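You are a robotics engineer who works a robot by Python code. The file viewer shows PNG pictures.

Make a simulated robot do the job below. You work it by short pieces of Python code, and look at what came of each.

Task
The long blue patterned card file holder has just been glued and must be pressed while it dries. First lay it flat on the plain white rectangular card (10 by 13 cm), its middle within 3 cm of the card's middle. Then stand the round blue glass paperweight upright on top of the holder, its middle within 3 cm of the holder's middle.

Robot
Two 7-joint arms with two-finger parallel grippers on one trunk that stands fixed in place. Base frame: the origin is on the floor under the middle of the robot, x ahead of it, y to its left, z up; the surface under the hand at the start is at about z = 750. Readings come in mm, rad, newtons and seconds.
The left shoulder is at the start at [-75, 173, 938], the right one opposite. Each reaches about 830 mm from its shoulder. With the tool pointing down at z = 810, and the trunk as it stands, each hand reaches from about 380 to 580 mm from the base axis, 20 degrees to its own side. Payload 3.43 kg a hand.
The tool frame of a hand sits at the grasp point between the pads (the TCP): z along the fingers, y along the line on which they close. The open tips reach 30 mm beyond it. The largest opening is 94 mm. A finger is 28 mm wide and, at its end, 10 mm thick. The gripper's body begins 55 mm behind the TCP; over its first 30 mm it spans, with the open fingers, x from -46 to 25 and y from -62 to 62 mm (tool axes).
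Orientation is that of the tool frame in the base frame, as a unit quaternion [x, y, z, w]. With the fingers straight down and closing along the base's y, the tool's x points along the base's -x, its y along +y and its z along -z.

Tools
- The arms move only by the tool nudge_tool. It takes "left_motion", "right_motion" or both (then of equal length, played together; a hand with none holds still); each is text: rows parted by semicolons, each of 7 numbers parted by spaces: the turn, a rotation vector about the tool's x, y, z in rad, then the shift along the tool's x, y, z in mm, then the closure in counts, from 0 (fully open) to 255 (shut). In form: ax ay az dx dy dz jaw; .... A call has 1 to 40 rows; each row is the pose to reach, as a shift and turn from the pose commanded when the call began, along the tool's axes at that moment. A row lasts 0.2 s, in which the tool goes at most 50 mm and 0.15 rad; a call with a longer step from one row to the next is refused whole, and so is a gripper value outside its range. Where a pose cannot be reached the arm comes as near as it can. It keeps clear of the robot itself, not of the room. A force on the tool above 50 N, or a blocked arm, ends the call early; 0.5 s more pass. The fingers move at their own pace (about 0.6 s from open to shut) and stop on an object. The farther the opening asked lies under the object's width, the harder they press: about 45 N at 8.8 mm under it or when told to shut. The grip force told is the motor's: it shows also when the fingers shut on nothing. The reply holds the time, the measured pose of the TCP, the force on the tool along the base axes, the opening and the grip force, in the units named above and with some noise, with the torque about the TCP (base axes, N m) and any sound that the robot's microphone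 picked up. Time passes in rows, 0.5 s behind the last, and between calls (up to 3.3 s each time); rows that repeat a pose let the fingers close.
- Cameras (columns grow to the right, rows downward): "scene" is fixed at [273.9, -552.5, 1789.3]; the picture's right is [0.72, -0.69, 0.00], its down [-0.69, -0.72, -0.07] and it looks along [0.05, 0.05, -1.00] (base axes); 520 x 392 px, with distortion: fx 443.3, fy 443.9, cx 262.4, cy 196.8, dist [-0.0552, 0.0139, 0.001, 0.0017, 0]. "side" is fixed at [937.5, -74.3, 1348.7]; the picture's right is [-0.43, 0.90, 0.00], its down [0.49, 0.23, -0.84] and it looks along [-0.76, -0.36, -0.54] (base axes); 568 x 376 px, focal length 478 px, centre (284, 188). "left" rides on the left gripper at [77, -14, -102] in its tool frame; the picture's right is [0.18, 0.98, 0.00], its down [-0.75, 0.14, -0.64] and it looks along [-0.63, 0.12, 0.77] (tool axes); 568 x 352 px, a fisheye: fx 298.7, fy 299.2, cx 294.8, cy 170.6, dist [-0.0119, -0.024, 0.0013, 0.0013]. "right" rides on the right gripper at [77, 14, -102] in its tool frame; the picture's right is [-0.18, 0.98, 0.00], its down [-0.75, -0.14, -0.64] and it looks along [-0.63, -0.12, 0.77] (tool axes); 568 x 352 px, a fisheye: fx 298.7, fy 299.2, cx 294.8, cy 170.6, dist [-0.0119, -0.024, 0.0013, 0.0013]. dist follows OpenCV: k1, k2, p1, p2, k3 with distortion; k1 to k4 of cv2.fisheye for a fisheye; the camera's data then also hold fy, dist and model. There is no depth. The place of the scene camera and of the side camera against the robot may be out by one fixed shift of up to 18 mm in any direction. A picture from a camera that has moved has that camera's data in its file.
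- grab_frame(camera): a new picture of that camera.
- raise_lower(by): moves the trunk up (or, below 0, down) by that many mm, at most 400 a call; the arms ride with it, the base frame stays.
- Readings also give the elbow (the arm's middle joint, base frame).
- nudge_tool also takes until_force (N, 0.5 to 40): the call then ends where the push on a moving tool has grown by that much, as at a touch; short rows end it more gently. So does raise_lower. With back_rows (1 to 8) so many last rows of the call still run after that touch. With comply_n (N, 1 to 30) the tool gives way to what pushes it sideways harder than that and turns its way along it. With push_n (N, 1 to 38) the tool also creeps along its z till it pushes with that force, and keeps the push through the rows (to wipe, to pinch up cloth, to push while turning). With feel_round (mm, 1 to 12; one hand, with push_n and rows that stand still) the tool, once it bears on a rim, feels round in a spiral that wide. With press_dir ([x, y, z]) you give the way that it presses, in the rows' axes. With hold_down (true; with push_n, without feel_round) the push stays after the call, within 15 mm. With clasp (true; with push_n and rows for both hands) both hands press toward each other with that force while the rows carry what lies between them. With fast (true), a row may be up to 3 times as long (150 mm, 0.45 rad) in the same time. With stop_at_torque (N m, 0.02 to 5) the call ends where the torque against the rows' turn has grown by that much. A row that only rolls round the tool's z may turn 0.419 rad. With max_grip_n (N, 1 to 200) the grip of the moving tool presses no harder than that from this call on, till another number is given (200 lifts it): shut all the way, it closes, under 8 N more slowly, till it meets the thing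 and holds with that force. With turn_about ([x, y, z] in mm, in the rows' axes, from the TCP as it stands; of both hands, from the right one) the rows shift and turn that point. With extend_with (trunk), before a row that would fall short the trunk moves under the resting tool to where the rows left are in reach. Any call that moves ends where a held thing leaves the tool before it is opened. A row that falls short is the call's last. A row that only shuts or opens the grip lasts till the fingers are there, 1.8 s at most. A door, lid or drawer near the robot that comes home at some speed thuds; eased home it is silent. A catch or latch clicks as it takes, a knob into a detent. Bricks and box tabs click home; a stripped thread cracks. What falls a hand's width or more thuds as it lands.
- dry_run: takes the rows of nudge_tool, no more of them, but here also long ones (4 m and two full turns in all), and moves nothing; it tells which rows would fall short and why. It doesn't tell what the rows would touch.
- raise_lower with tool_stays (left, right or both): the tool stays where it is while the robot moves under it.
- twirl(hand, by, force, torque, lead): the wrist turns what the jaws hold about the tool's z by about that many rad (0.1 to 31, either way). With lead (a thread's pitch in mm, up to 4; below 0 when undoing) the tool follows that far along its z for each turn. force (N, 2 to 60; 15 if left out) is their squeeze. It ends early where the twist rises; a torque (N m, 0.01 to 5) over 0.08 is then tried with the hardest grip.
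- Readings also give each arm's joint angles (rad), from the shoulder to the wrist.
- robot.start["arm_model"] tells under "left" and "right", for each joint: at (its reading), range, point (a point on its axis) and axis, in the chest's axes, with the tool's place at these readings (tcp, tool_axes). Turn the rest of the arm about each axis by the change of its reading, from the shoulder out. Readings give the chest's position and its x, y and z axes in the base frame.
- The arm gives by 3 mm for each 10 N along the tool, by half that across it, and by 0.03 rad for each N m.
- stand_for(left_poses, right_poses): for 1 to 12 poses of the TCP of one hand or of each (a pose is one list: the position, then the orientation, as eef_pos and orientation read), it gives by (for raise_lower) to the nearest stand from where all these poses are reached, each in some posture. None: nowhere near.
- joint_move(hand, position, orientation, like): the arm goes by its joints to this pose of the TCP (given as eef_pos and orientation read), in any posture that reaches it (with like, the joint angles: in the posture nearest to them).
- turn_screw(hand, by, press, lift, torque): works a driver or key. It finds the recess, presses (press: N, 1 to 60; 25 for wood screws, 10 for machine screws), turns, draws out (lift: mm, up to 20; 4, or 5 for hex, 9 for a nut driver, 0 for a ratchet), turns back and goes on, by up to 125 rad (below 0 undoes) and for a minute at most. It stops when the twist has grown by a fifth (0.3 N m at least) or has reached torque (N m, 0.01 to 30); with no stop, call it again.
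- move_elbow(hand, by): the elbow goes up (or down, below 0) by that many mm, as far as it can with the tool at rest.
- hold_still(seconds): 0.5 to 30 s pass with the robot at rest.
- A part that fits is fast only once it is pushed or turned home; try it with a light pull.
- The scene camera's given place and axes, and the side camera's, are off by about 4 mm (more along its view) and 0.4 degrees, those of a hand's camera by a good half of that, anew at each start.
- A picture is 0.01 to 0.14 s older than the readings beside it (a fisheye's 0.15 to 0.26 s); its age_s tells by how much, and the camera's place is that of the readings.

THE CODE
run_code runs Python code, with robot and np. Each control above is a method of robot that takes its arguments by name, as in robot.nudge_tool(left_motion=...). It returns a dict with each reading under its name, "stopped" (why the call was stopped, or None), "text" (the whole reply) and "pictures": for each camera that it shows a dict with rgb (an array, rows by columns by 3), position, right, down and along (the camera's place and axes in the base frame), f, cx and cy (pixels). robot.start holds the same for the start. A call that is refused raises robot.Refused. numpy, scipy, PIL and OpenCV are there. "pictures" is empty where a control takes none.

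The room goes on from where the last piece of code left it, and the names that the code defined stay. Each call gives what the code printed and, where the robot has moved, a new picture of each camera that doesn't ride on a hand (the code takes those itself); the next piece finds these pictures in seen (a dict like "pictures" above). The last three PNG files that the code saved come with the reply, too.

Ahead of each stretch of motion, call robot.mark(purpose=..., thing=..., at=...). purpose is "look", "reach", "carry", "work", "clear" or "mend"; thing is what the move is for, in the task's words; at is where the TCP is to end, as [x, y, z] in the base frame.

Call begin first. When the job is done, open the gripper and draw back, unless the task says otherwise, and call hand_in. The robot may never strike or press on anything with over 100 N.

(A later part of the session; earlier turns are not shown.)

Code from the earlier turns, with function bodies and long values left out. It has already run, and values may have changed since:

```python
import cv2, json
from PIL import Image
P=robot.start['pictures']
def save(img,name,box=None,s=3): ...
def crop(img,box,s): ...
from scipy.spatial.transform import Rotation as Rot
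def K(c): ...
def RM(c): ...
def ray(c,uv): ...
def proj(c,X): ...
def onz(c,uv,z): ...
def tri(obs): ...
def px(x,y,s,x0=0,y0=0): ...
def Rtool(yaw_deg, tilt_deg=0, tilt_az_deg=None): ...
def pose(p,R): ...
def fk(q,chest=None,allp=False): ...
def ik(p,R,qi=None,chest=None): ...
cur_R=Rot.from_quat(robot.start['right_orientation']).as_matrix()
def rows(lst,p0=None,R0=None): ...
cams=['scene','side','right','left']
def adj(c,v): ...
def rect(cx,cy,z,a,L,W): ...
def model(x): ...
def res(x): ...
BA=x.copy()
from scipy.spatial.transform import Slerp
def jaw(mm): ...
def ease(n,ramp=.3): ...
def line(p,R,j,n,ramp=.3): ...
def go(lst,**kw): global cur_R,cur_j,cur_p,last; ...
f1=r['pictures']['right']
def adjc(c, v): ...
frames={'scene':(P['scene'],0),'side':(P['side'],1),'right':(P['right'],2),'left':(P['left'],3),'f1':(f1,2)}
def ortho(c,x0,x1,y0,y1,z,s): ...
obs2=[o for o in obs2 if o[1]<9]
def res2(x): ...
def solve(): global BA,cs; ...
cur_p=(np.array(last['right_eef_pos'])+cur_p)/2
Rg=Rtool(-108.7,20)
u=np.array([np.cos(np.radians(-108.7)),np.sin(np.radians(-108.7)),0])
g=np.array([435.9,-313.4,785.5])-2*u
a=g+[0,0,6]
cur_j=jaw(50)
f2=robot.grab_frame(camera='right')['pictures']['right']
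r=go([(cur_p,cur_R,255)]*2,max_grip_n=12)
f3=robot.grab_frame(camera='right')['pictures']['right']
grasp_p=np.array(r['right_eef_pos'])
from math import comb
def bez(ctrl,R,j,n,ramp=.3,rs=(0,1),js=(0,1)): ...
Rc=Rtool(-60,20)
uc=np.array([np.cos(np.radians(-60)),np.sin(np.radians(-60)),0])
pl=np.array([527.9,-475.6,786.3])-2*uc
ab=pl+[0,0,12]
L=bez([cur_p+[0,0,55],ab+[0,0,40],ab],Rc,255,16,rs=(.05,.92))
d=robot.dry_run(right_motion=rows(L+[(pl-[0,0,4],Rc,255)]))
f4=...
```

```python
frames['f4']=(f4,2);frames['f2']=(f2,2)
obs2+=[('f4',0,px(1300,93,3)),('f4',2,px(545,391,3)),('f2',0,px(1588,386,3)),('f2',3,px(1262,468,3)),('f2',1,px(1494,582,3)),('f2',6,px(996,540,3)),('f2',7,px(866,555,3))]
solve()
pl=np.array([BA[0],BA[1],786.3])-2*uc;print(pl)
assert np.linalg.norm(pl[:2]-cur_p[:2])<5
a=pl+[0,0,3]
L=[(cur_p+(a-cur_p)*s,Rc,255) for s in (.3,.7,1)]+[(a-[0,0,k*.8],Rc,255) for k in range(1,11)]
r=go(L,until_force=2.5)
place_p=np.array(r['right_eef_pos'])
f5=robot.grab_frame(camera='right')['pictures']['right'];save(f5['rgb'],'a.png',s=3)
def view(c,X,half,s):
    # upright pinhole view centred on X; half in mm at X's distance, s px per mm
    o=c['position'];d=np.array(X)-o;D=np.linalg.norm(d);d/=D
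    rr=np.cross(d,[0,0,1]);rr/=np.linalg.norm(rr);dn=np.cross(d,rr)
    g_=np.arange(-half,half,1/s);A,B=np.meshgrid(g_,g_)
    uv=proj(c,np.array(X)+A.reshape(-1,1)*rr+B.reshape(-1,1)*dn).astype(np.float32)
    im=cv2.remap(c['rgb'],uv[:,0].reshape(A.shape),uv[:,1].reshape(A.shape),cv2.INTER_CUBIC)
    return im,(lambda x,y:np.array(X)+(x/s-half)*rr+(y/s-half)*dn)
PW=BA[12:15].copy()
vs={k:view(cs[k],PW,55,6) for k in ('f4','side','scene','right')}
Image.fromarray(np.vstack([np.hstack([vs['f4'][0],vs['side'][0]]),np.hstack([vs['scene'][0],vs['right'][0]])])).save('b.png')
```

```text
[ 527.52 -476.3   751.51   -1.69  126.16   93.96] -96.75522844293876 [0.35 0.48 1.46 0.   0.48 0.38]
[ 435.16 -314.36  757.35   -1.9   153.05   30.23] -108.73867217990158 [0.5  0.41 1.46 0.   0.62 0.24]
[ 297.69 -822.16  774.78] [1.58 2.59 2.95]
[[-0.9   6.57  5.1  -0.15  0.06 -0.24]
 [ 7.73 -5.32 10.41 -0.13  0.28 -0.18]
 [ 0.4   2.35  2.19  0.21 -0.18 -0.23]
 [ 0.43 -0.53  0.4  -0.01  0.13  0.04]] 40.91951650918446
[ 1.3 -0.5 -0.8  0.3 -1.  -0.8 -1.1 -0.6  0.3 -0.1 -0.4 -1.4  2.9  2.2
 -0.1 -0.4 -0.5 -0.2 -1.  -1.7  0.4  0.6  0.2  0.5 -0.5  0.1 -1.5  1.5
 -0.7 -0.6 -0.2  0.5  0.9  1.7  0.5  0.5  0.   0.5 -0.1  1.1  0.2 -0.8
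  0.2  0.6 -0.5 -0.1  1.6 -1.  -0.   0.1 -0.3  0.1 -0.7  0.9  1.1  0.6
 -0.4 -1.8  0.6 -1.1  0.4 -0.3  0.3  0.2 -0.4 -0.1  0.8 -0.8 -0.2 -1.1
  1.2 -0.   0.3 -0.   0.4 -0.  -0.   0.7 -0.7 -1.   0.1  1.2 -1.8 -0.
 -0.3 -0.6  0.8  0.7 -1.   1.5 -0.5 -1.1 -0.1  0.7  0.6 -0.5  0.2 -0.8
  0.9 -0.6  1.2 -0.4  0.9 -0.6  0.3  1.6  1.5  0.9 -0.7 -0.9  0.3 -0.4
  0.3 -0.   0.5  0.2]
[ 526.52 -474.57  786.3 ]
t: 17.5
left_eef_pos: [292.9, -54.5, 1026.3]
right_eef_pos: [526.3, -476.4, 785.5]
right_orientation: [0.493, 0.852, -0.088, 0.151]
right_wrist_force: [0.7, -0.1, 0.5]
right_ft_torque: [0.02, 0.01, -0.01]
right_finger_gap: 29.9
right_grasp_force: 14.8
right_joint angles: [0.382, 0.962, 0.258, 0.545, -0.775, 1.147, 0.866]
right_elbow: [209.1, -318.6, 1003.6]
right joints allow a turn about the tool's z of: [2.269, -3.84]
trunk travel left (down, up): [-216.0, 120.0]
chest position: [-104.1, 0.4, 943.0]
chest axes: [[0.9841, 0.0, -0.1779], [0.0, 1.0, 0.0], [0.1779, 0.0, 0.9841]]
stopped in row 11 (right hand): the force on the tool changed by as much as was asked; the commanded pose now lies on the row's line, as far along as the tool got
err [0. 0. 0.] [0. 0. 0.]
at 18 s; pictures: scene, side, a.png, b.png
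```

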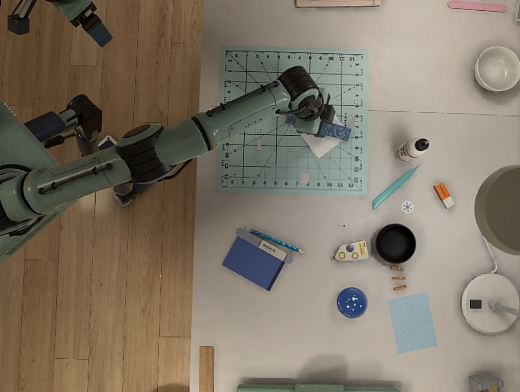

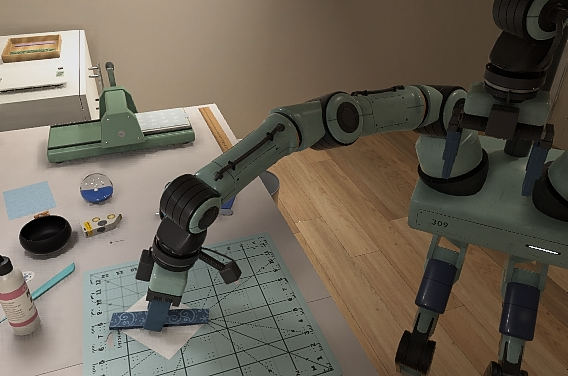

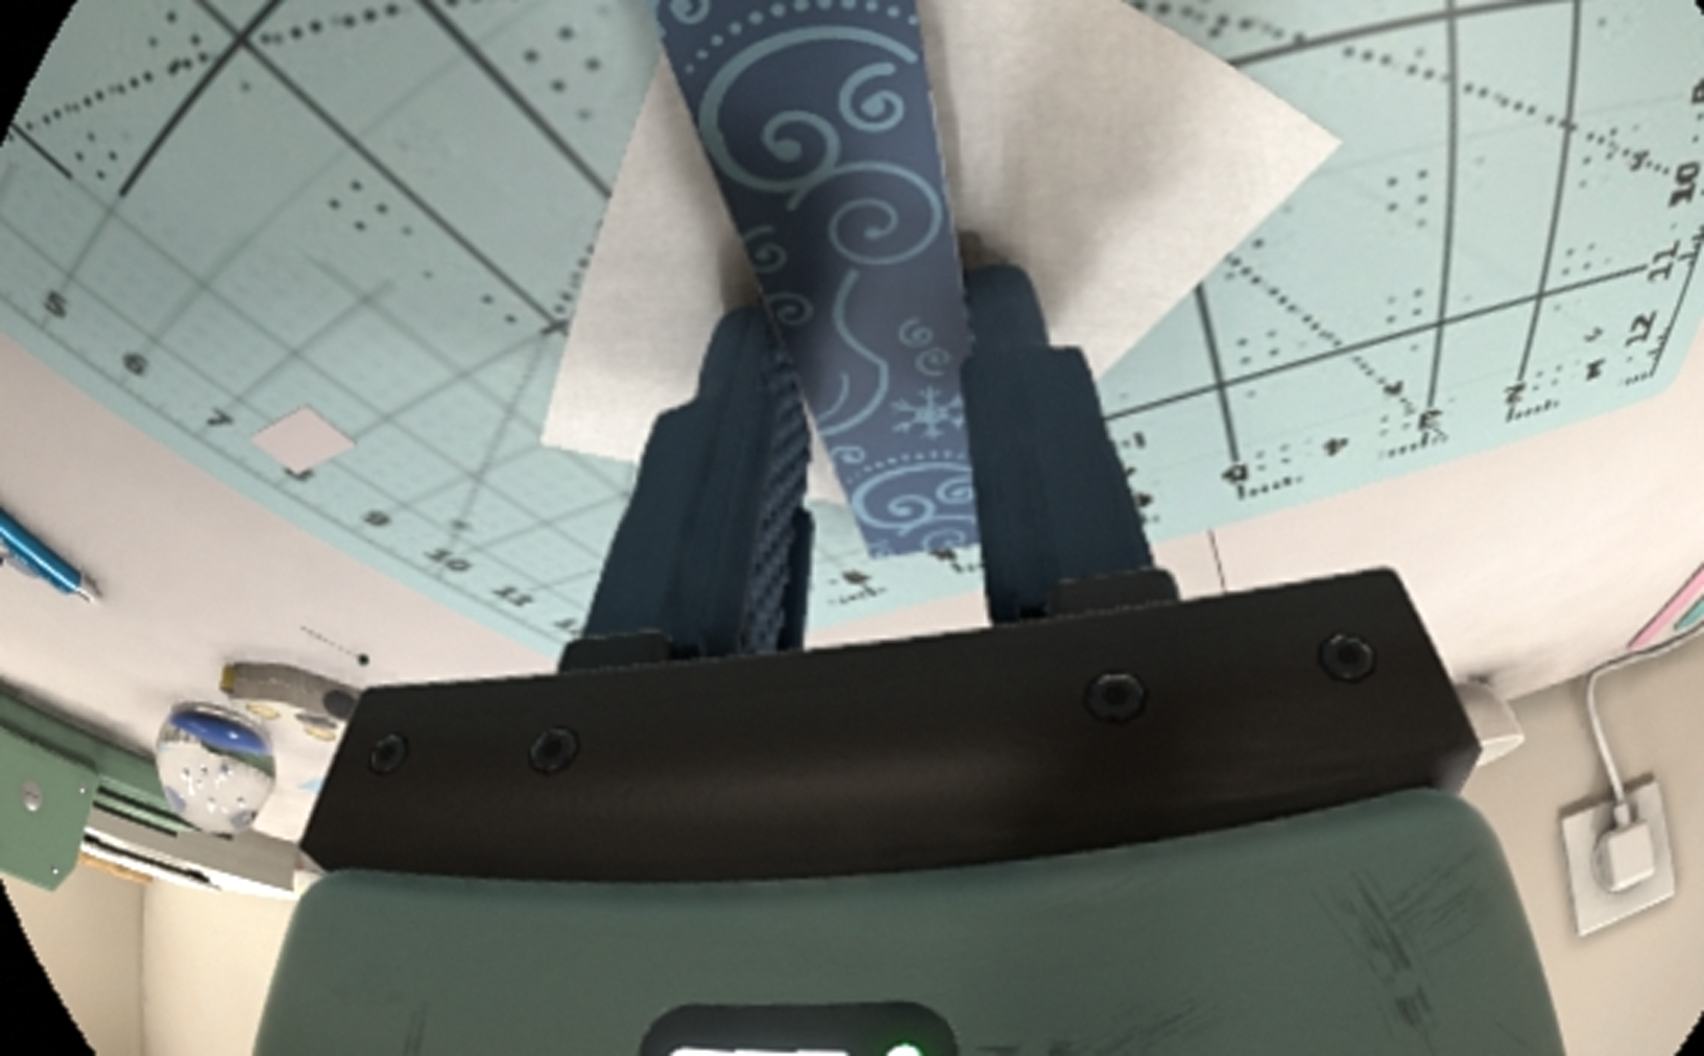

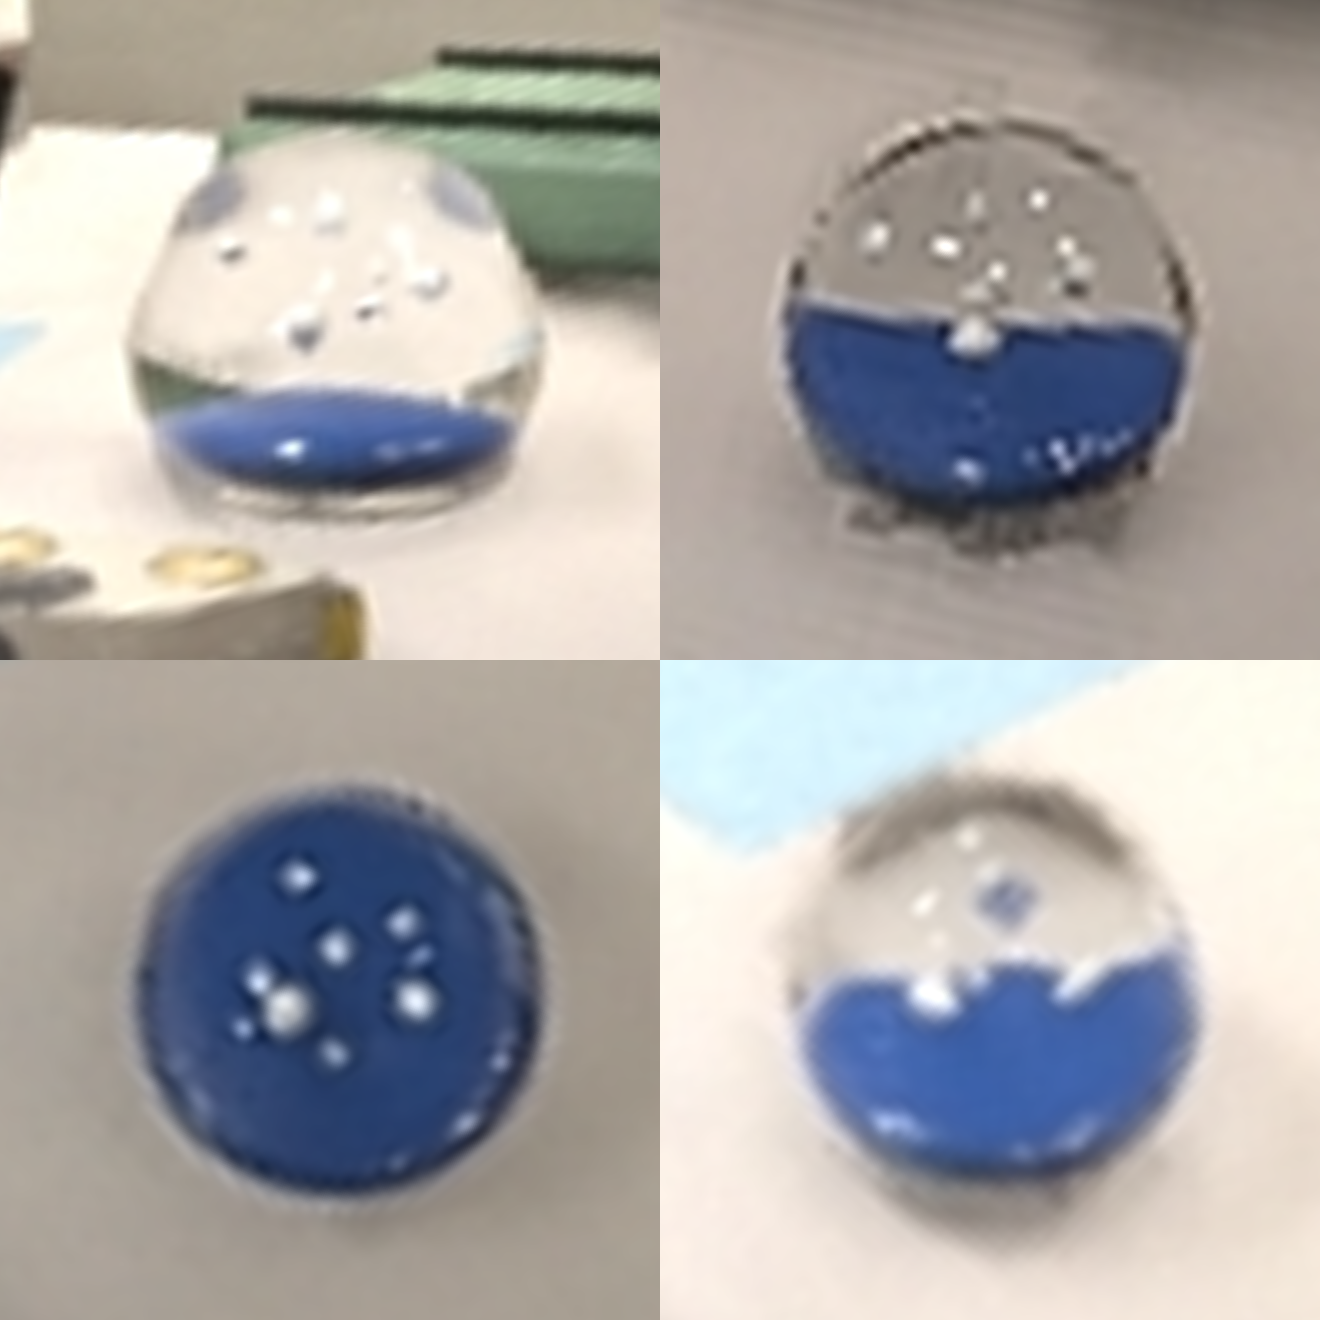

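```python
def tri_pts(l):
    A=np.zeros((3,3));b=np.zeros(3)
    for o,p in l:
        d=(p-o)/np.linalg.norm(p-o);M=np.eye(3)-np.outer(d,d);A+=M;b+=M@o
    return np.linalg.solve(A,b)
E=tri_pts([(cs['f4']['position'],vs['f4'][1](337,350)),(cs['scene']['position'],vs['scene'][1](341,992-660))])
print('equator centre',E)
print('rolodex corners',[tri([(cs['scene'],a),(cs['side'],b)]) for a,b in [(px(808,873,3),px(553,558,3)),(px(667,793,3),px(714,569,3)),(px(855,787,3),px(521,613,3))]])
Rp=Rtool(-60,43)
E[2]=773
gp=E-Rp@np.array([2,0,18]);print(gp,ik(gp,Rp,last['right_joint angles']))
pre=gp-Rp[:,2]*70
cur_j=jaw(48)
L=bez([cur_p+[-3,5,75],pre+[40,70,25],pre],Rp,0,18,rs=(.05,.9),js=(.1,.7))
d=robot.dry_run(right_motion=rows(L+[(gp,Rp,0),(gp+[0,0,60],Rp,0),(np.array([520,-465,850]),Rp,0),(np.array([520,-465,790]),Rp,0)]));print(d['text'])
if 'every row' in d['text']:
    robot.mark(purpose='clear',thing='long blue patterned card file holder',at=[float(v) for v in cur_p])
    r=go([(cur_p,cur_R,jaw(48))])
    assert r['right_finger_gap']>40
    robot.mark(purpose='reach',thing='round blue glass paperweight',at=[float(v) for v in gp])
    go(L)
    f6=robot.grab_frame(camera='right')['pictures']['right'];save(f6['rgb'],'a.png',s=3)
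```

```text
equator centre [ 295.99 -823.02  771.07]
rolodex corners [(array([ 177.02, -677.5 ,  752.98]), [0.2, 0.2]), (array([ 139.64, -557.57,  754.65]), [1.0, 1.0]), (array([ 248.54, -654.93,  752.73]), [0.3, 0.3])]
[ 290.58 -813.65  787.53] (array([ 1.21,  0.83,  0.49,  0.81, -0.71,  0.45,  0.37]), np.float64(0.0026267114619823017))
every row is in reach
t: 17.9
left_eef_pos: [292.9, -54.6, 1026.3]
right_eef_pos: [526.3, -476.4, 785.5]
right_orientation: [0.493, 0.852, -0.088, 0.151]
right_wrist_force: [-1.0, -0.3, 0.4]
right_mean force: [0.11, 0.53, 0.35]
right_ft_torque: [0.0, -0.03, 0.03]
right_finger_gap: 48.2
right_grasp_force: 0.1
right_joint angles: [0.382, 0.962, 0.258, 0.545, -0.775, 1.147, 0.866]
right_elbow: [209.1, -318.6, 1003.6]
right joints allow a turn about the tool's z of: [2.269, -3.84]
trunk travel left (down, up): [-216.0, 120.0]
chest position: [-104.1, 0.4, 943.0]
chest axes: [[0.9841, 0.0, -0.1779], [0.0, 1.0, 0.0], [0.1779, 0.0, 0.9841]]
err [0. 0. 0.] [0. 0. 0.]
t: 22.0
left_eef_pos: [292.9, -54.6, 1026.3]
right_eef_pos: [266.1, -771.5, 838.6]
right_orientation: [0.464, 0.806, -0.183, 0.318]
right_wrist_force: [0.8, -0.1, -0.2]
right_ft_torque: [0.02, 0.0, -0.02]
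right_finger_gap: 93.8
right_grasp_force: 0.1
right_joint angles: [1.258, 0.536, 0.403, 1.206, -0.639, 0.332, 0.447]
right_elbow: [28.9, -432.1, 1105.2]
right joints allow a turn about the tool's z of: [3.665, -3.84]
trunk travel left (down, up): [-216.0, 120.0]
chest position: [-104.0, 0.4, 943.2]
chest axes: [[0.9841, 0.0, -0.1778], [0.0, 1.0, 0.0], [0.1778, 0.0, 0.9841]]
err [-0.61  0.81 -0.12] [-0.05 -0.03  0.15]
at 22 s; pictures: scene, side, a.png
```

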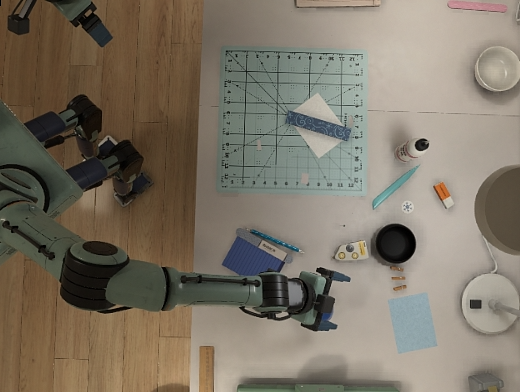

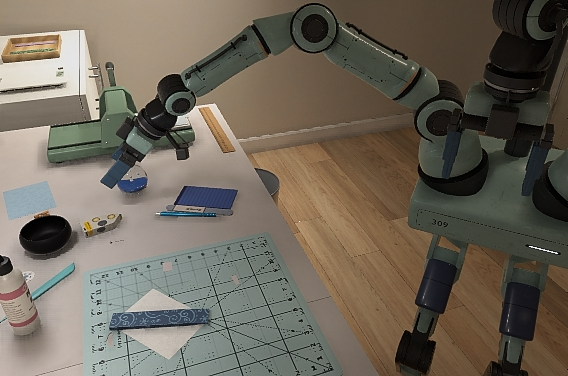

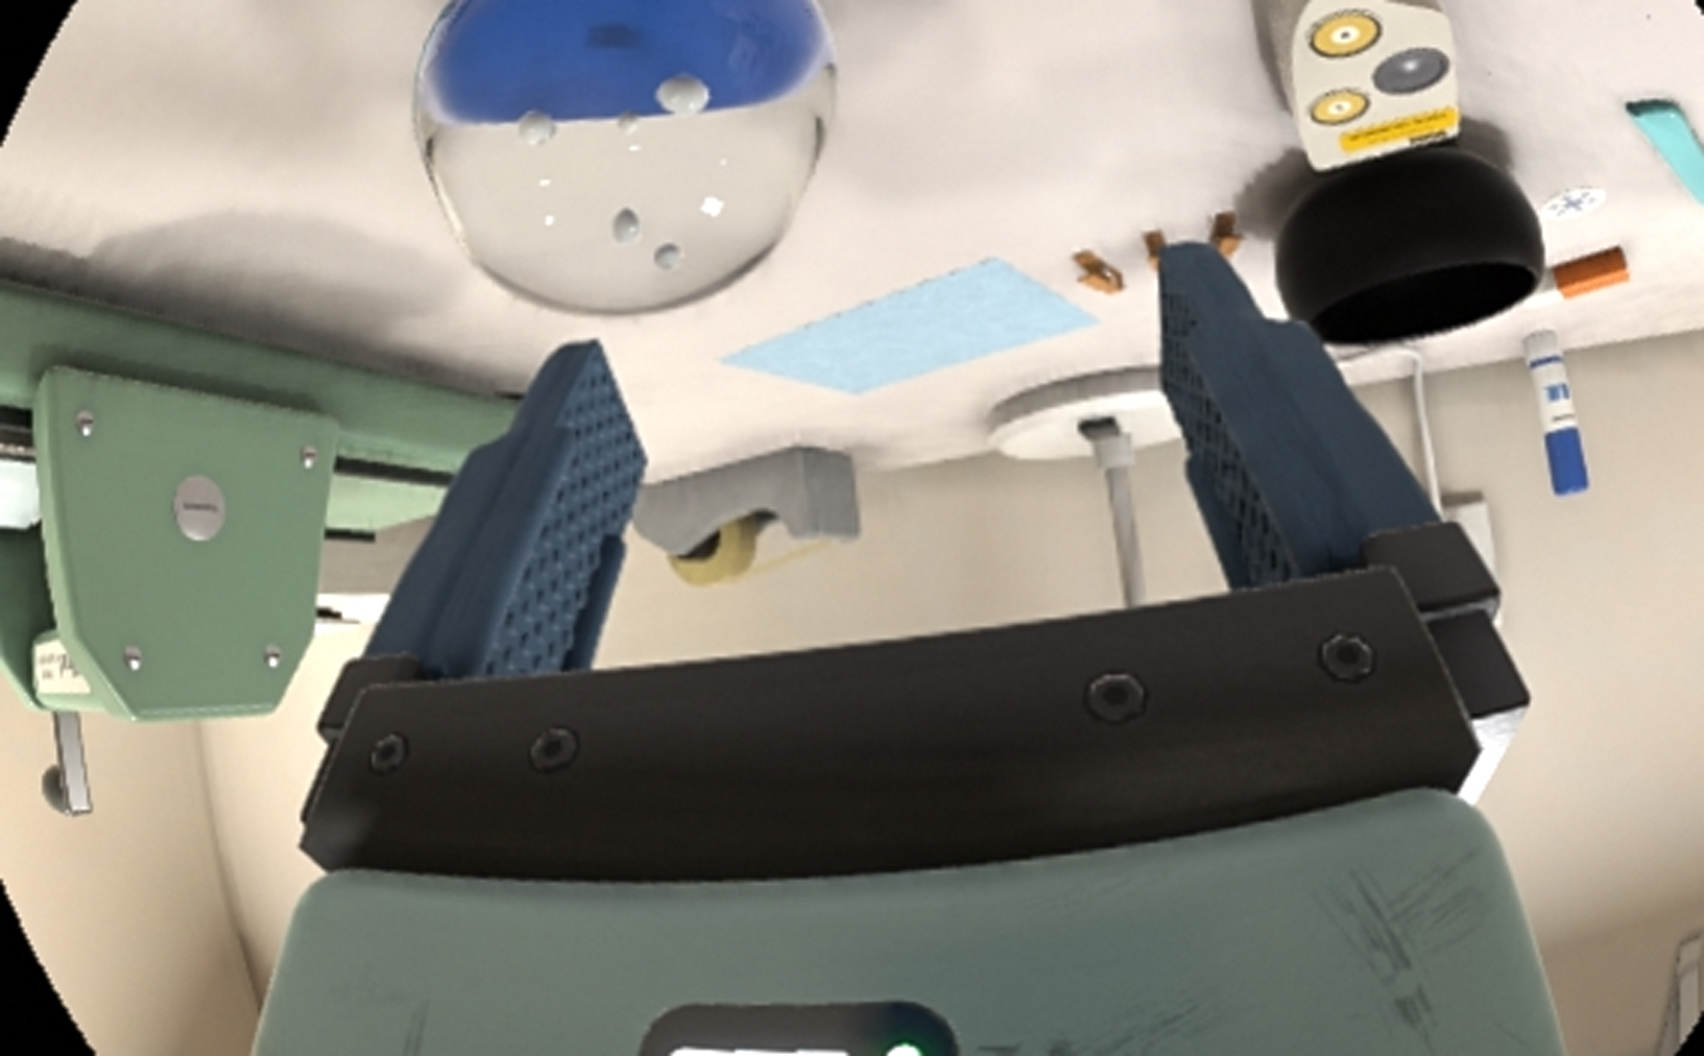

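```python
print(last['text'])
f7=robot.grab_frame(camera='right')['pictures']['right']
s7=robot.grab_frame(camera='side')['pictures']['side']
c7=robot.grab_frame(camera='scene')['pictures']['scene']
l7=robot.grab_frame(camera='left')['pictures']['left']
def cal(c,k): return adjc(c,BA[15+6*cams.index(k):21+6*cams.index(k)])
F7,S7,C7=cal(f7,'right'),cal(s7,'side'),cal(c7,'scene')
X,e=tri([(F7,px(625,105,3)),(S7,(132,178))]);print(X,e)
v1=view(F7,X,55,7);v2=view(S7,X,55,7)
Image.fromarray(np.hstack([v1[0],v2[0]])).save('a.png')
Image.fromarray(np.vstack([crop(P['side']['rgb'],(0,120,280,260),5),crop(s7['rgb'],(0,120,280,260),5)])).save('b.png')
save(f7['rgb'],'c.png',s=2)
# how near did the fingers pass the old place?
best=1e9
for p,R,j in L:
    for sy in(-1,1):
        for xx in(-14,14):
            for yy in (47,57):
                q=p+R@np.array([xx,sy*yy,30]);best=min(best,np.linalg.norm(q-E)-36)
print('least planned finger clearance',best)
```

```text
t: 22.0
left_eef_pos: [292.9, -54.6, 1026.3]
left_orientation: [0.001, 1.0, 0.0, -0.001]
left_wrist_force: [0.1, 0.4, -0.4]
left_ft_torque: [-0.03, 0.01, 0.03]
left_finger_gap: 93.8
left_grasp_force: 0.0
left_joint angles: [-0.796, 0.398, 0.044, 1.389, -0.384, 1.503, 0.862]
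left_elbow: [88.3, 164.7, 1220.5]
right_eef_pos: [266.1, -771.5, 838.6]
right_orientation: [0.464, 0.806, -0.183, 0.318]
right_wrist_force: [0.8, -0.1, -0.2]
right_ft_torque: [0.02, 0.0, -0.02]
right_finger_gap: 93.8
right_grasp_force: 0.1
right_joint angles: [1.258, 0.536, 0.403, 1.206, -0.639, 0.332, 0.447]
right_elbow: [28.9, -432.1, 1105.2]
right joints allow a turn about the tool's z of: [3.665, -3.84]
trunk travel left (down, up): [-216.0, 120.0]
chest position: [-104.0, 0.4, 943.2]
chest axes: [[0.9841, 0.0, -0.1778], [0.0, 1.0, 0.0], [0.1778, 0.0, 0.9841]]
[ 232.02 -778.63  777.73] [0.6, 0.6]
least planned finger clearance 38.90973953601606
at 22 s; pictures: a.png, b.png, c.png
```

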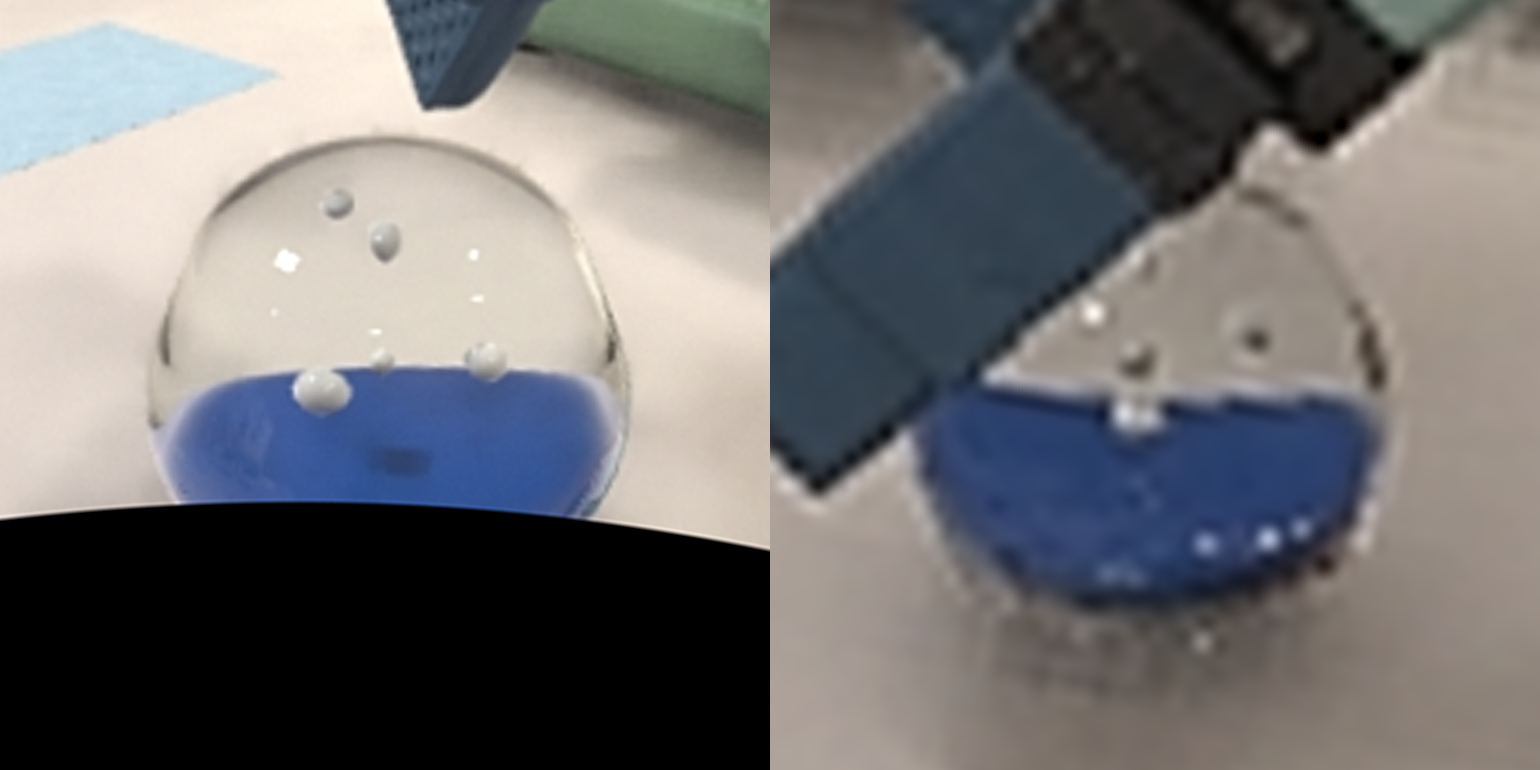

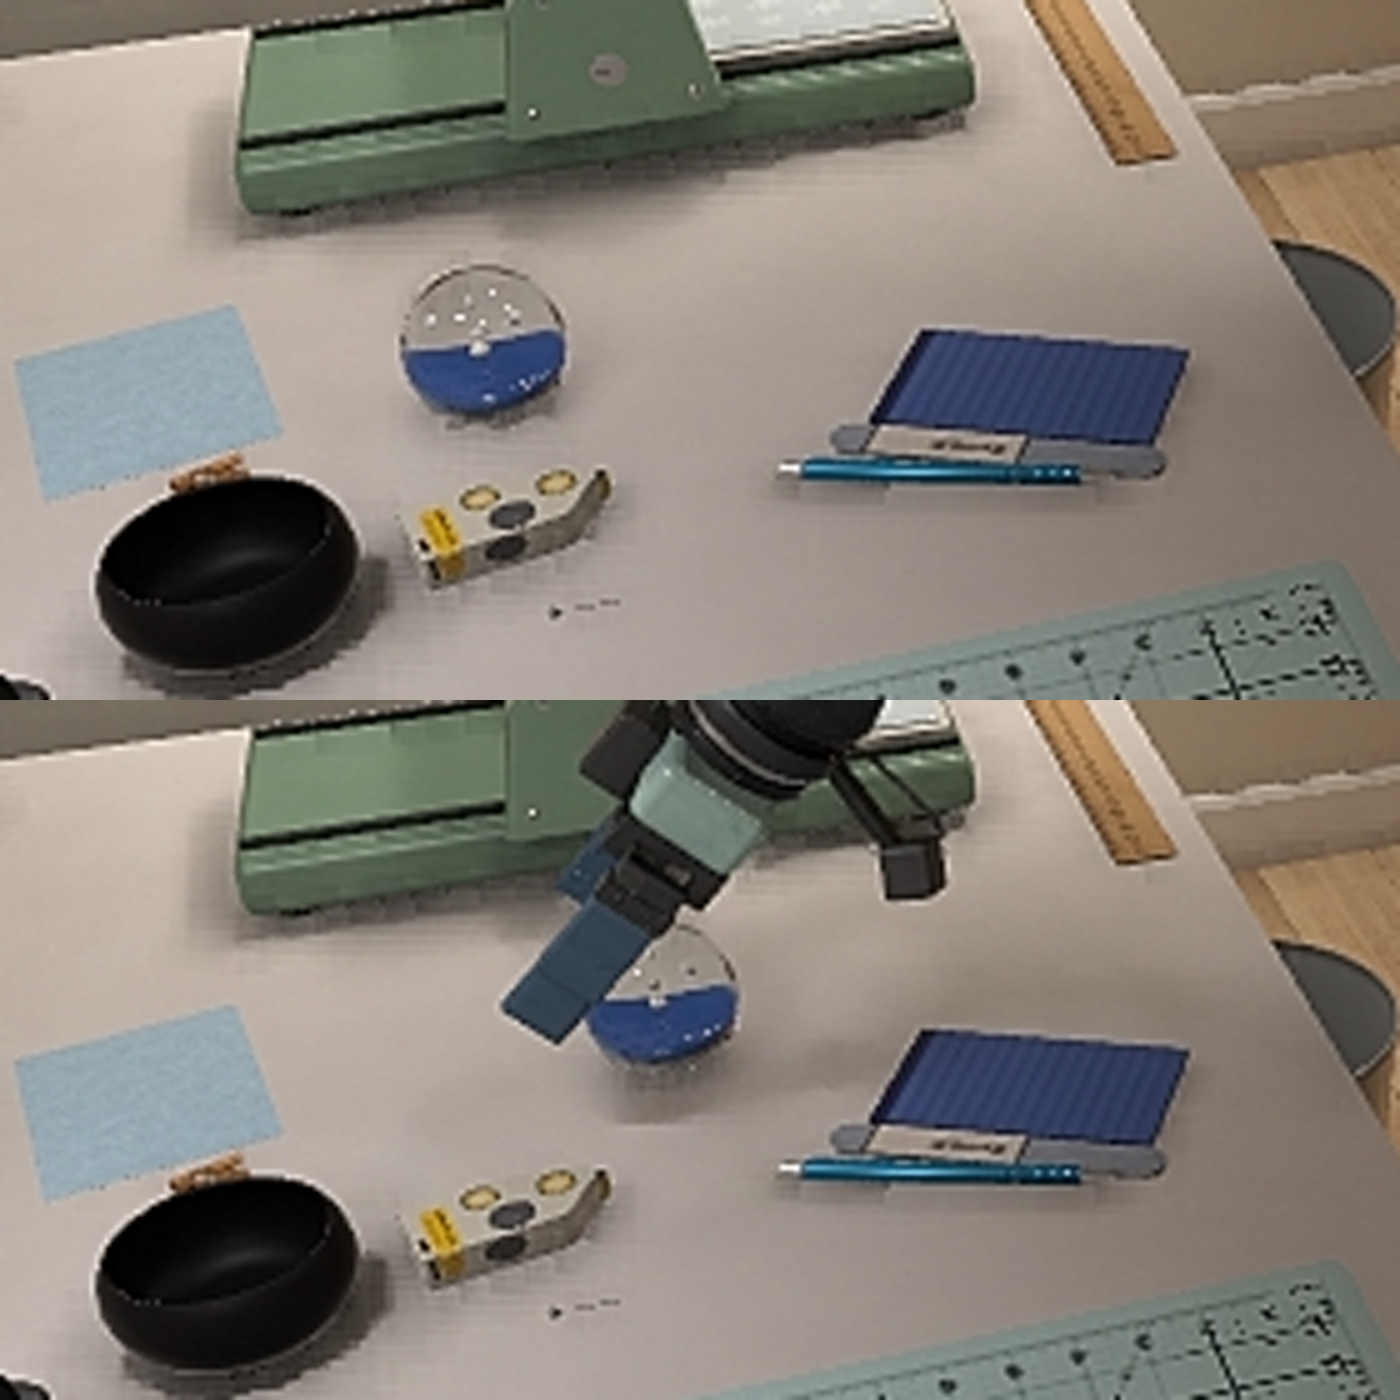

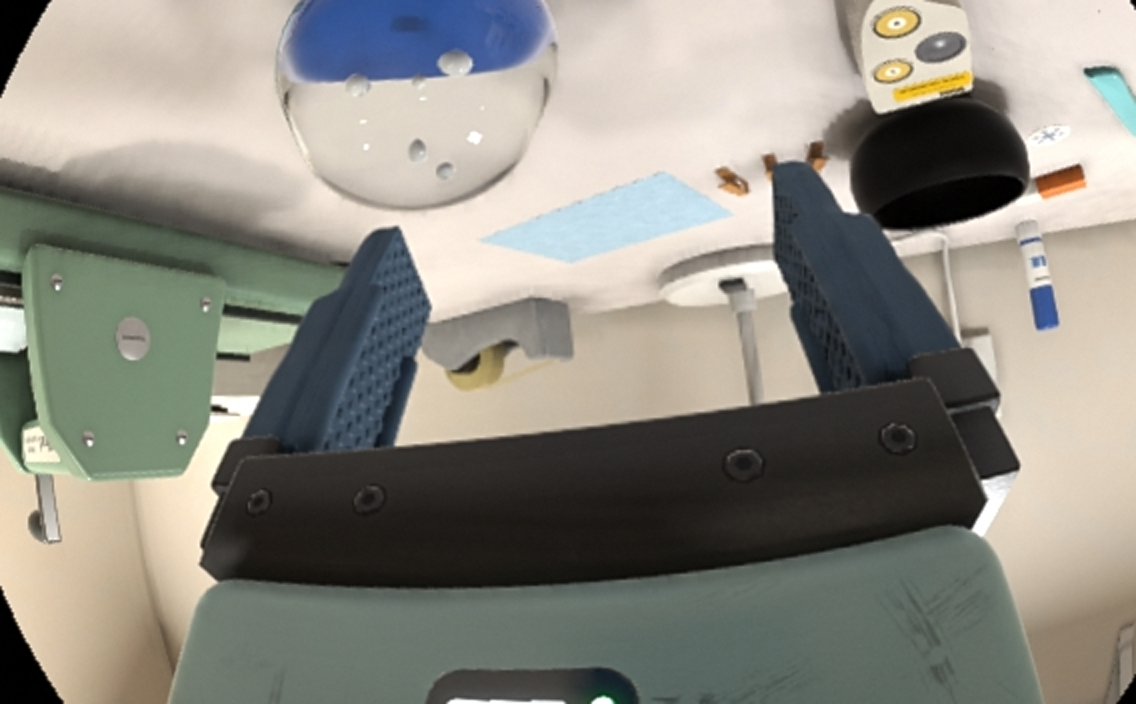

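```python
E=tri_pts([(F7['position'],v1[1](389,412)),(S7['position'],v2[1](381,412))]);print(E)
E[2]=773
prof=np.array([(25,749),(31,759),(35,772),(33,786),(26,803),(14,810),(0,812)],float)
hh=np.linspace(0,len(prof)-1,50);pr=np.c_[np.interp(hh,range(len(prof)),prof[:,0]),np.interp(hh,range(len(prof)),prof[:,1])]
FP=np.array([(x,sy*y,z) for x in np.linspace(-14,14,8) for sy in(-1,1) for y in(47,57) for z in np.linspace(-55,30,18)]+[(x,y,-55) for x in(-46,0,25) for y in np.linspace(-62,62,9)]+[(77,14,-102)])
def clear(p,R):
    Q=p+FP@R.T;rr=np.hypot(Q[:,0]-E[0],Q[:,1]-E[1])
    return np.min(np.hypot(rr[:,None]-pr[:,0],Q[:,2:3]-pr[:,1])),Q[:,2].min()
cur_p=np.array(last['right_eef_pos'],float)
Rp=Rtool(-60,30);vc=np.array([np.cos(np.radians(30)),np.sin(np.radians(30)),0])
gp=E-Rp@np.array([1,0,17]);print(gp,ik(gp,Rp,last['right_joint angles']))
L=bez([cur_p-vc*28+[0,0,3],gp-uc*2+[0,0,45],gp],Rp,0,12,rs=(.1,.9))
print([tuple(np.round(clear(p,R),1).tolist()) for p,R,j in [(cur_p,cur_R,0)]+L])
d=robot.dry_run(right_motion=rows(L+[(gp+[0,0,60],Rp,0),(np.array([523,-470,850]),Rp,0),(np.array([523,-470,790]),Rp,0)]));print(d['text'])
if 'every row' in d['text'] and min(clear(p,R)[0] for p,R,j in L)>=clear(cur_p,cur_R)[0]-.2:
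    robot.mark(purpose='reach',thing='round blue glass paperweight',at=[float(v) for v in gp])
    go(L)
    f8=robot.grab_frame(camera='right')['pictures']['right'];F8=cal(f8,'right')
    im=cv2.resize(f8['rgb'],None,fx=3,fy=3,interpolation=cv2.INTER_CUBIC)
    for rr,zz in [(34.7,773),(25,749.5)]:
        for q in proj(F8,[(E[0]+rr*np.cos(t),E[1]+rr*np.sin(t),zz) for t in np.linspace(0,6.28,40)]): cv2.circle(im,tuple(int(v) for v in (q+.5)*3),2,(255,0,0),-1)
    Image.fromarray(im).save('a.png')
```

```text
[ 231.55 -779.8   772.35]
[ 227.73 -773.19  788.22] (array([ 1.36,  0.67,  0.53,  1.07, -0.53,  0.59,  0.23]), np.float64(0.0013094420012009624))
[(2.6, 807.1), (3.3, 807.3), (5.0, 807.6), (7.8, 807.2), (10.8, 805.0), (12.6, 800.3), (12.5, 793.5), (12.0, 785.8), (12.0, 777.6), (11.9, 769.4), (12.2, 762.0), (12.2, 757.0), (12.2, 755.2)]
every row is in reach
t: 24.8
left_eef_pos: [292.9, -54.6, 1026.3]
right_eef_pos: [228.9, -771.6, 788.1]
right_orientation: [0.482, 0.837, -0.129, 0.223]
right_wrist_force: [-0.5, 0.1, 0.0]
right_ft_torque: [0.0, -0.01, -0.02]
right_finger_gap: 93.8
right_grasp_force: 0.0
right_joint angles: [1.356, 0.667, 0.532, 1.061, -0.531, 0.592, 0.229]
right_elbow: [18.0, -453.5, 1071.6]
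right joints allow a turn about the tool's z of: [3.491, -3.491]
trunk travel left (down, up): [-216.0, 120.0]
chest position: [-104.0, 0.4, 943.2]
chest axes: [[0.9841, 0.0, -0.1778], [0.0, 1.0, 0.0], [0.1778, 0.0, 0.9841]]
err [ 1.17  1.59 -0.12] [0.09 0.11 0.11]
at 25 s; pictures: scene, side, a.png
```

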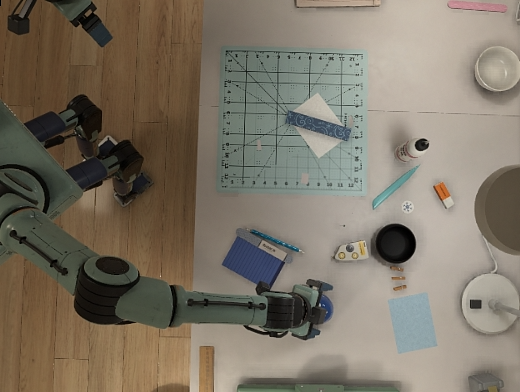

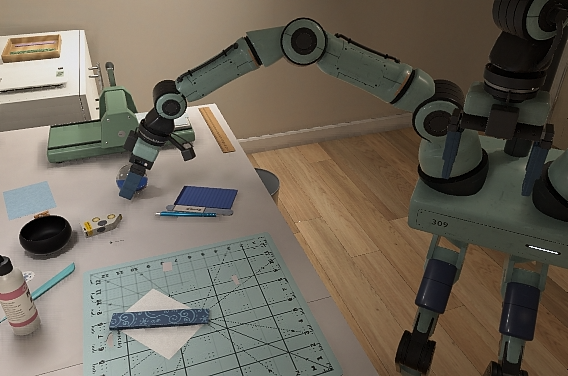

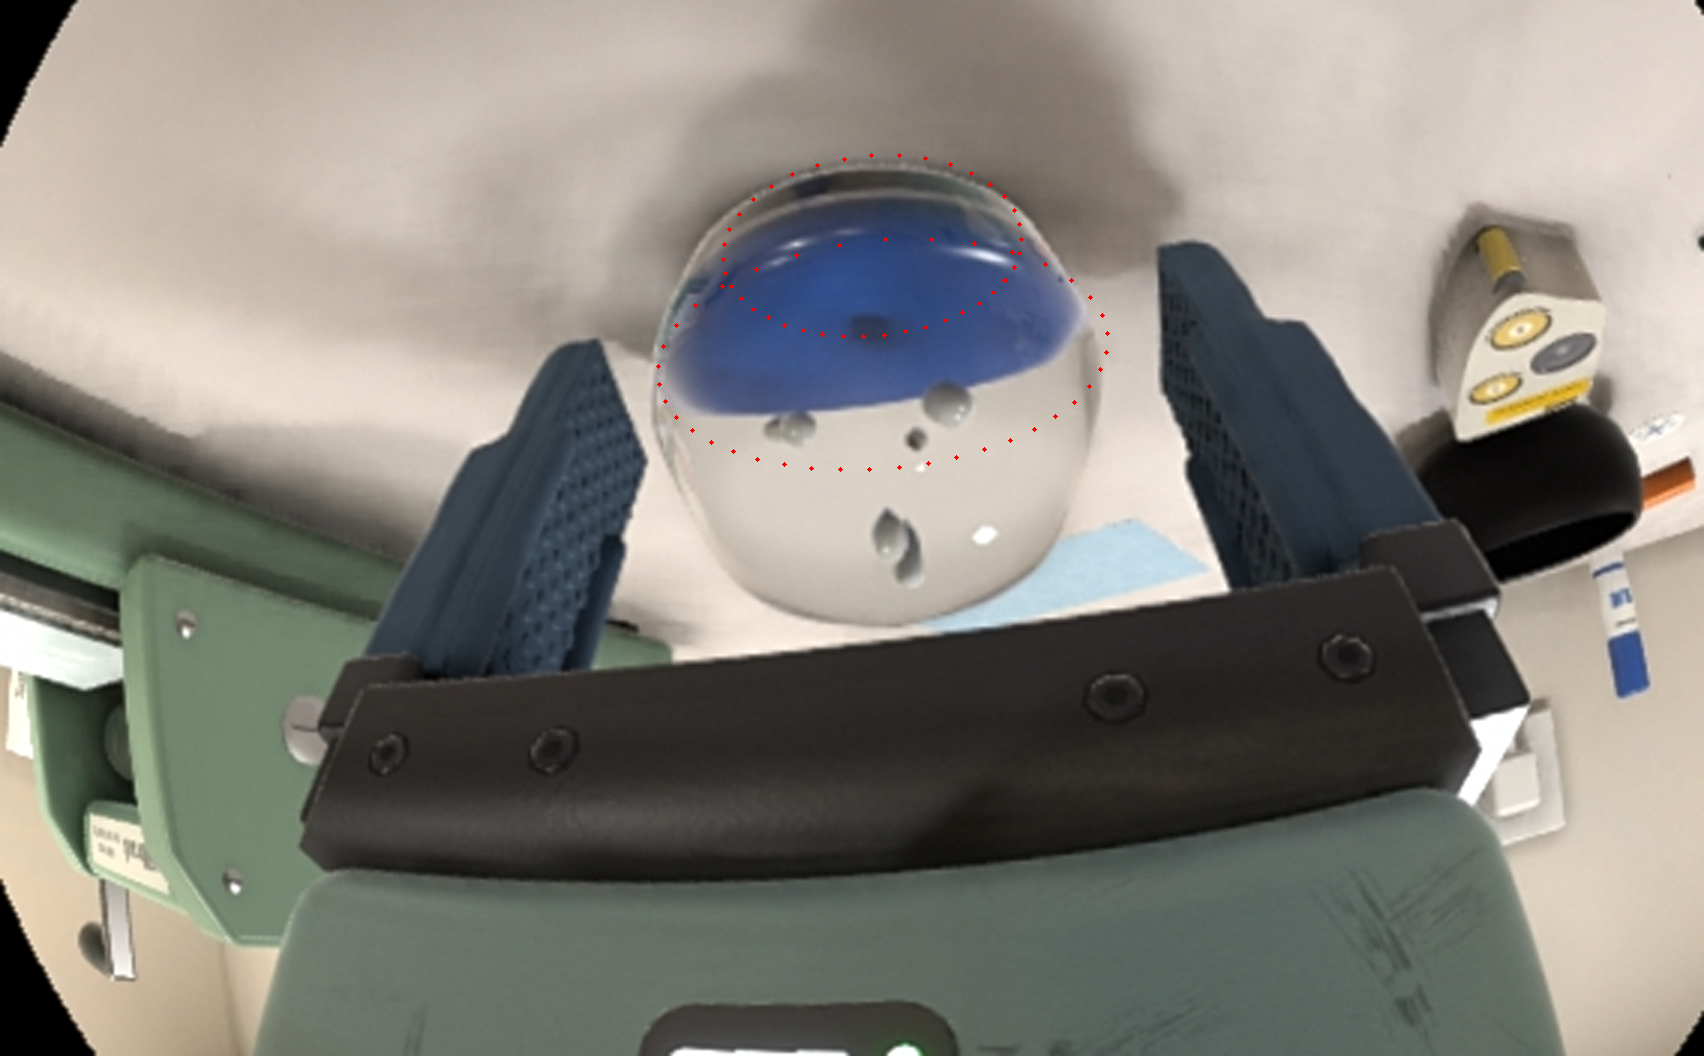

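```python
cur_p=np.array(last['right_eef_pos'],float)
t=cur_p-vc*2.2
r=go([(t,Rp,jaw(80)),(t,Rp,255),(t,Rp,255)],max_grip_n=30)
pwg=np.array(r['right_eef_pos'],float)
f9=robot.grab_frame(camera='right')['pictures']['right'];save(f9['rgb'],'a.png',s=2.5)
S9=cal(robot.grab_frame(camera='side')['pictures']['side'],'side');C9=cal(robot.grab_frame(camera='scene')['pictures']['scene'],'scene')
off=Rot.from_euler('z',48.7,degrees=True).apply(np.r_[BA[6:8]-grasp_p[:2],0]);HC=place_p+off;HC[2]=757.7;print('holder expected',HC)
ims=[]
for c in (C9,S9):
    im=ortho(c,430,630,-576,-376,757.7,4).copy()
    pp=np.array([HC+uc*a*76.5+vc*b*15 for a,b in[(1,1),(1,-1),(-1,-1),(-1,1)]]+[HC])
    for q in pp: cv2.circle(im,(int((q[0]-430)*4),int((-376-q[1])*4)),3,(255,0,0),-1)
    ims.append(im)
Image.fromarray(np.hstack(ims)).save('b.png')
```

```text
t: 26.3
left_eef_pos: [292.9, -54.6, 1026.2]
right_eef_pos: [227.7, -775.4, 789.2]
right_orientation: [0.482, 0.837, -0.129, 0.223]
right_wrist_force: [0.7, -0.6, 0.2]
right_mean force: [0.41, 0.53, -0.09]
right_ft_torque: [-0.01, 0.0, 0.02]
right_finger_gap: 69.5
right_grasp_force: 26.0
right_joint angles: [1.358, 0.67, 0.534, 1.054, -0.527, 0.593, 0.222]
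right_elbow: [13.4, -456.0, 1068.9]
right joints allow a turn about the tool's z of: [3.491, -3.491]
trunk travel left (down, up): [-216.0, 120.0]
chest position: [-104.0, 0.4, 943.2]
chest axes: [[0.9841, 0.0, -0.1778], [0.0, 1.0, 0.0], [0.1778, 0.0, 0.9841]]
err [ 0.71 -2.7   1.1 ] [0.09 0.11 0.11]
holder expected [ 527.92 -479.2   757.7 ]
at 26 s; pictures: scene, side, a.png, b.png
```

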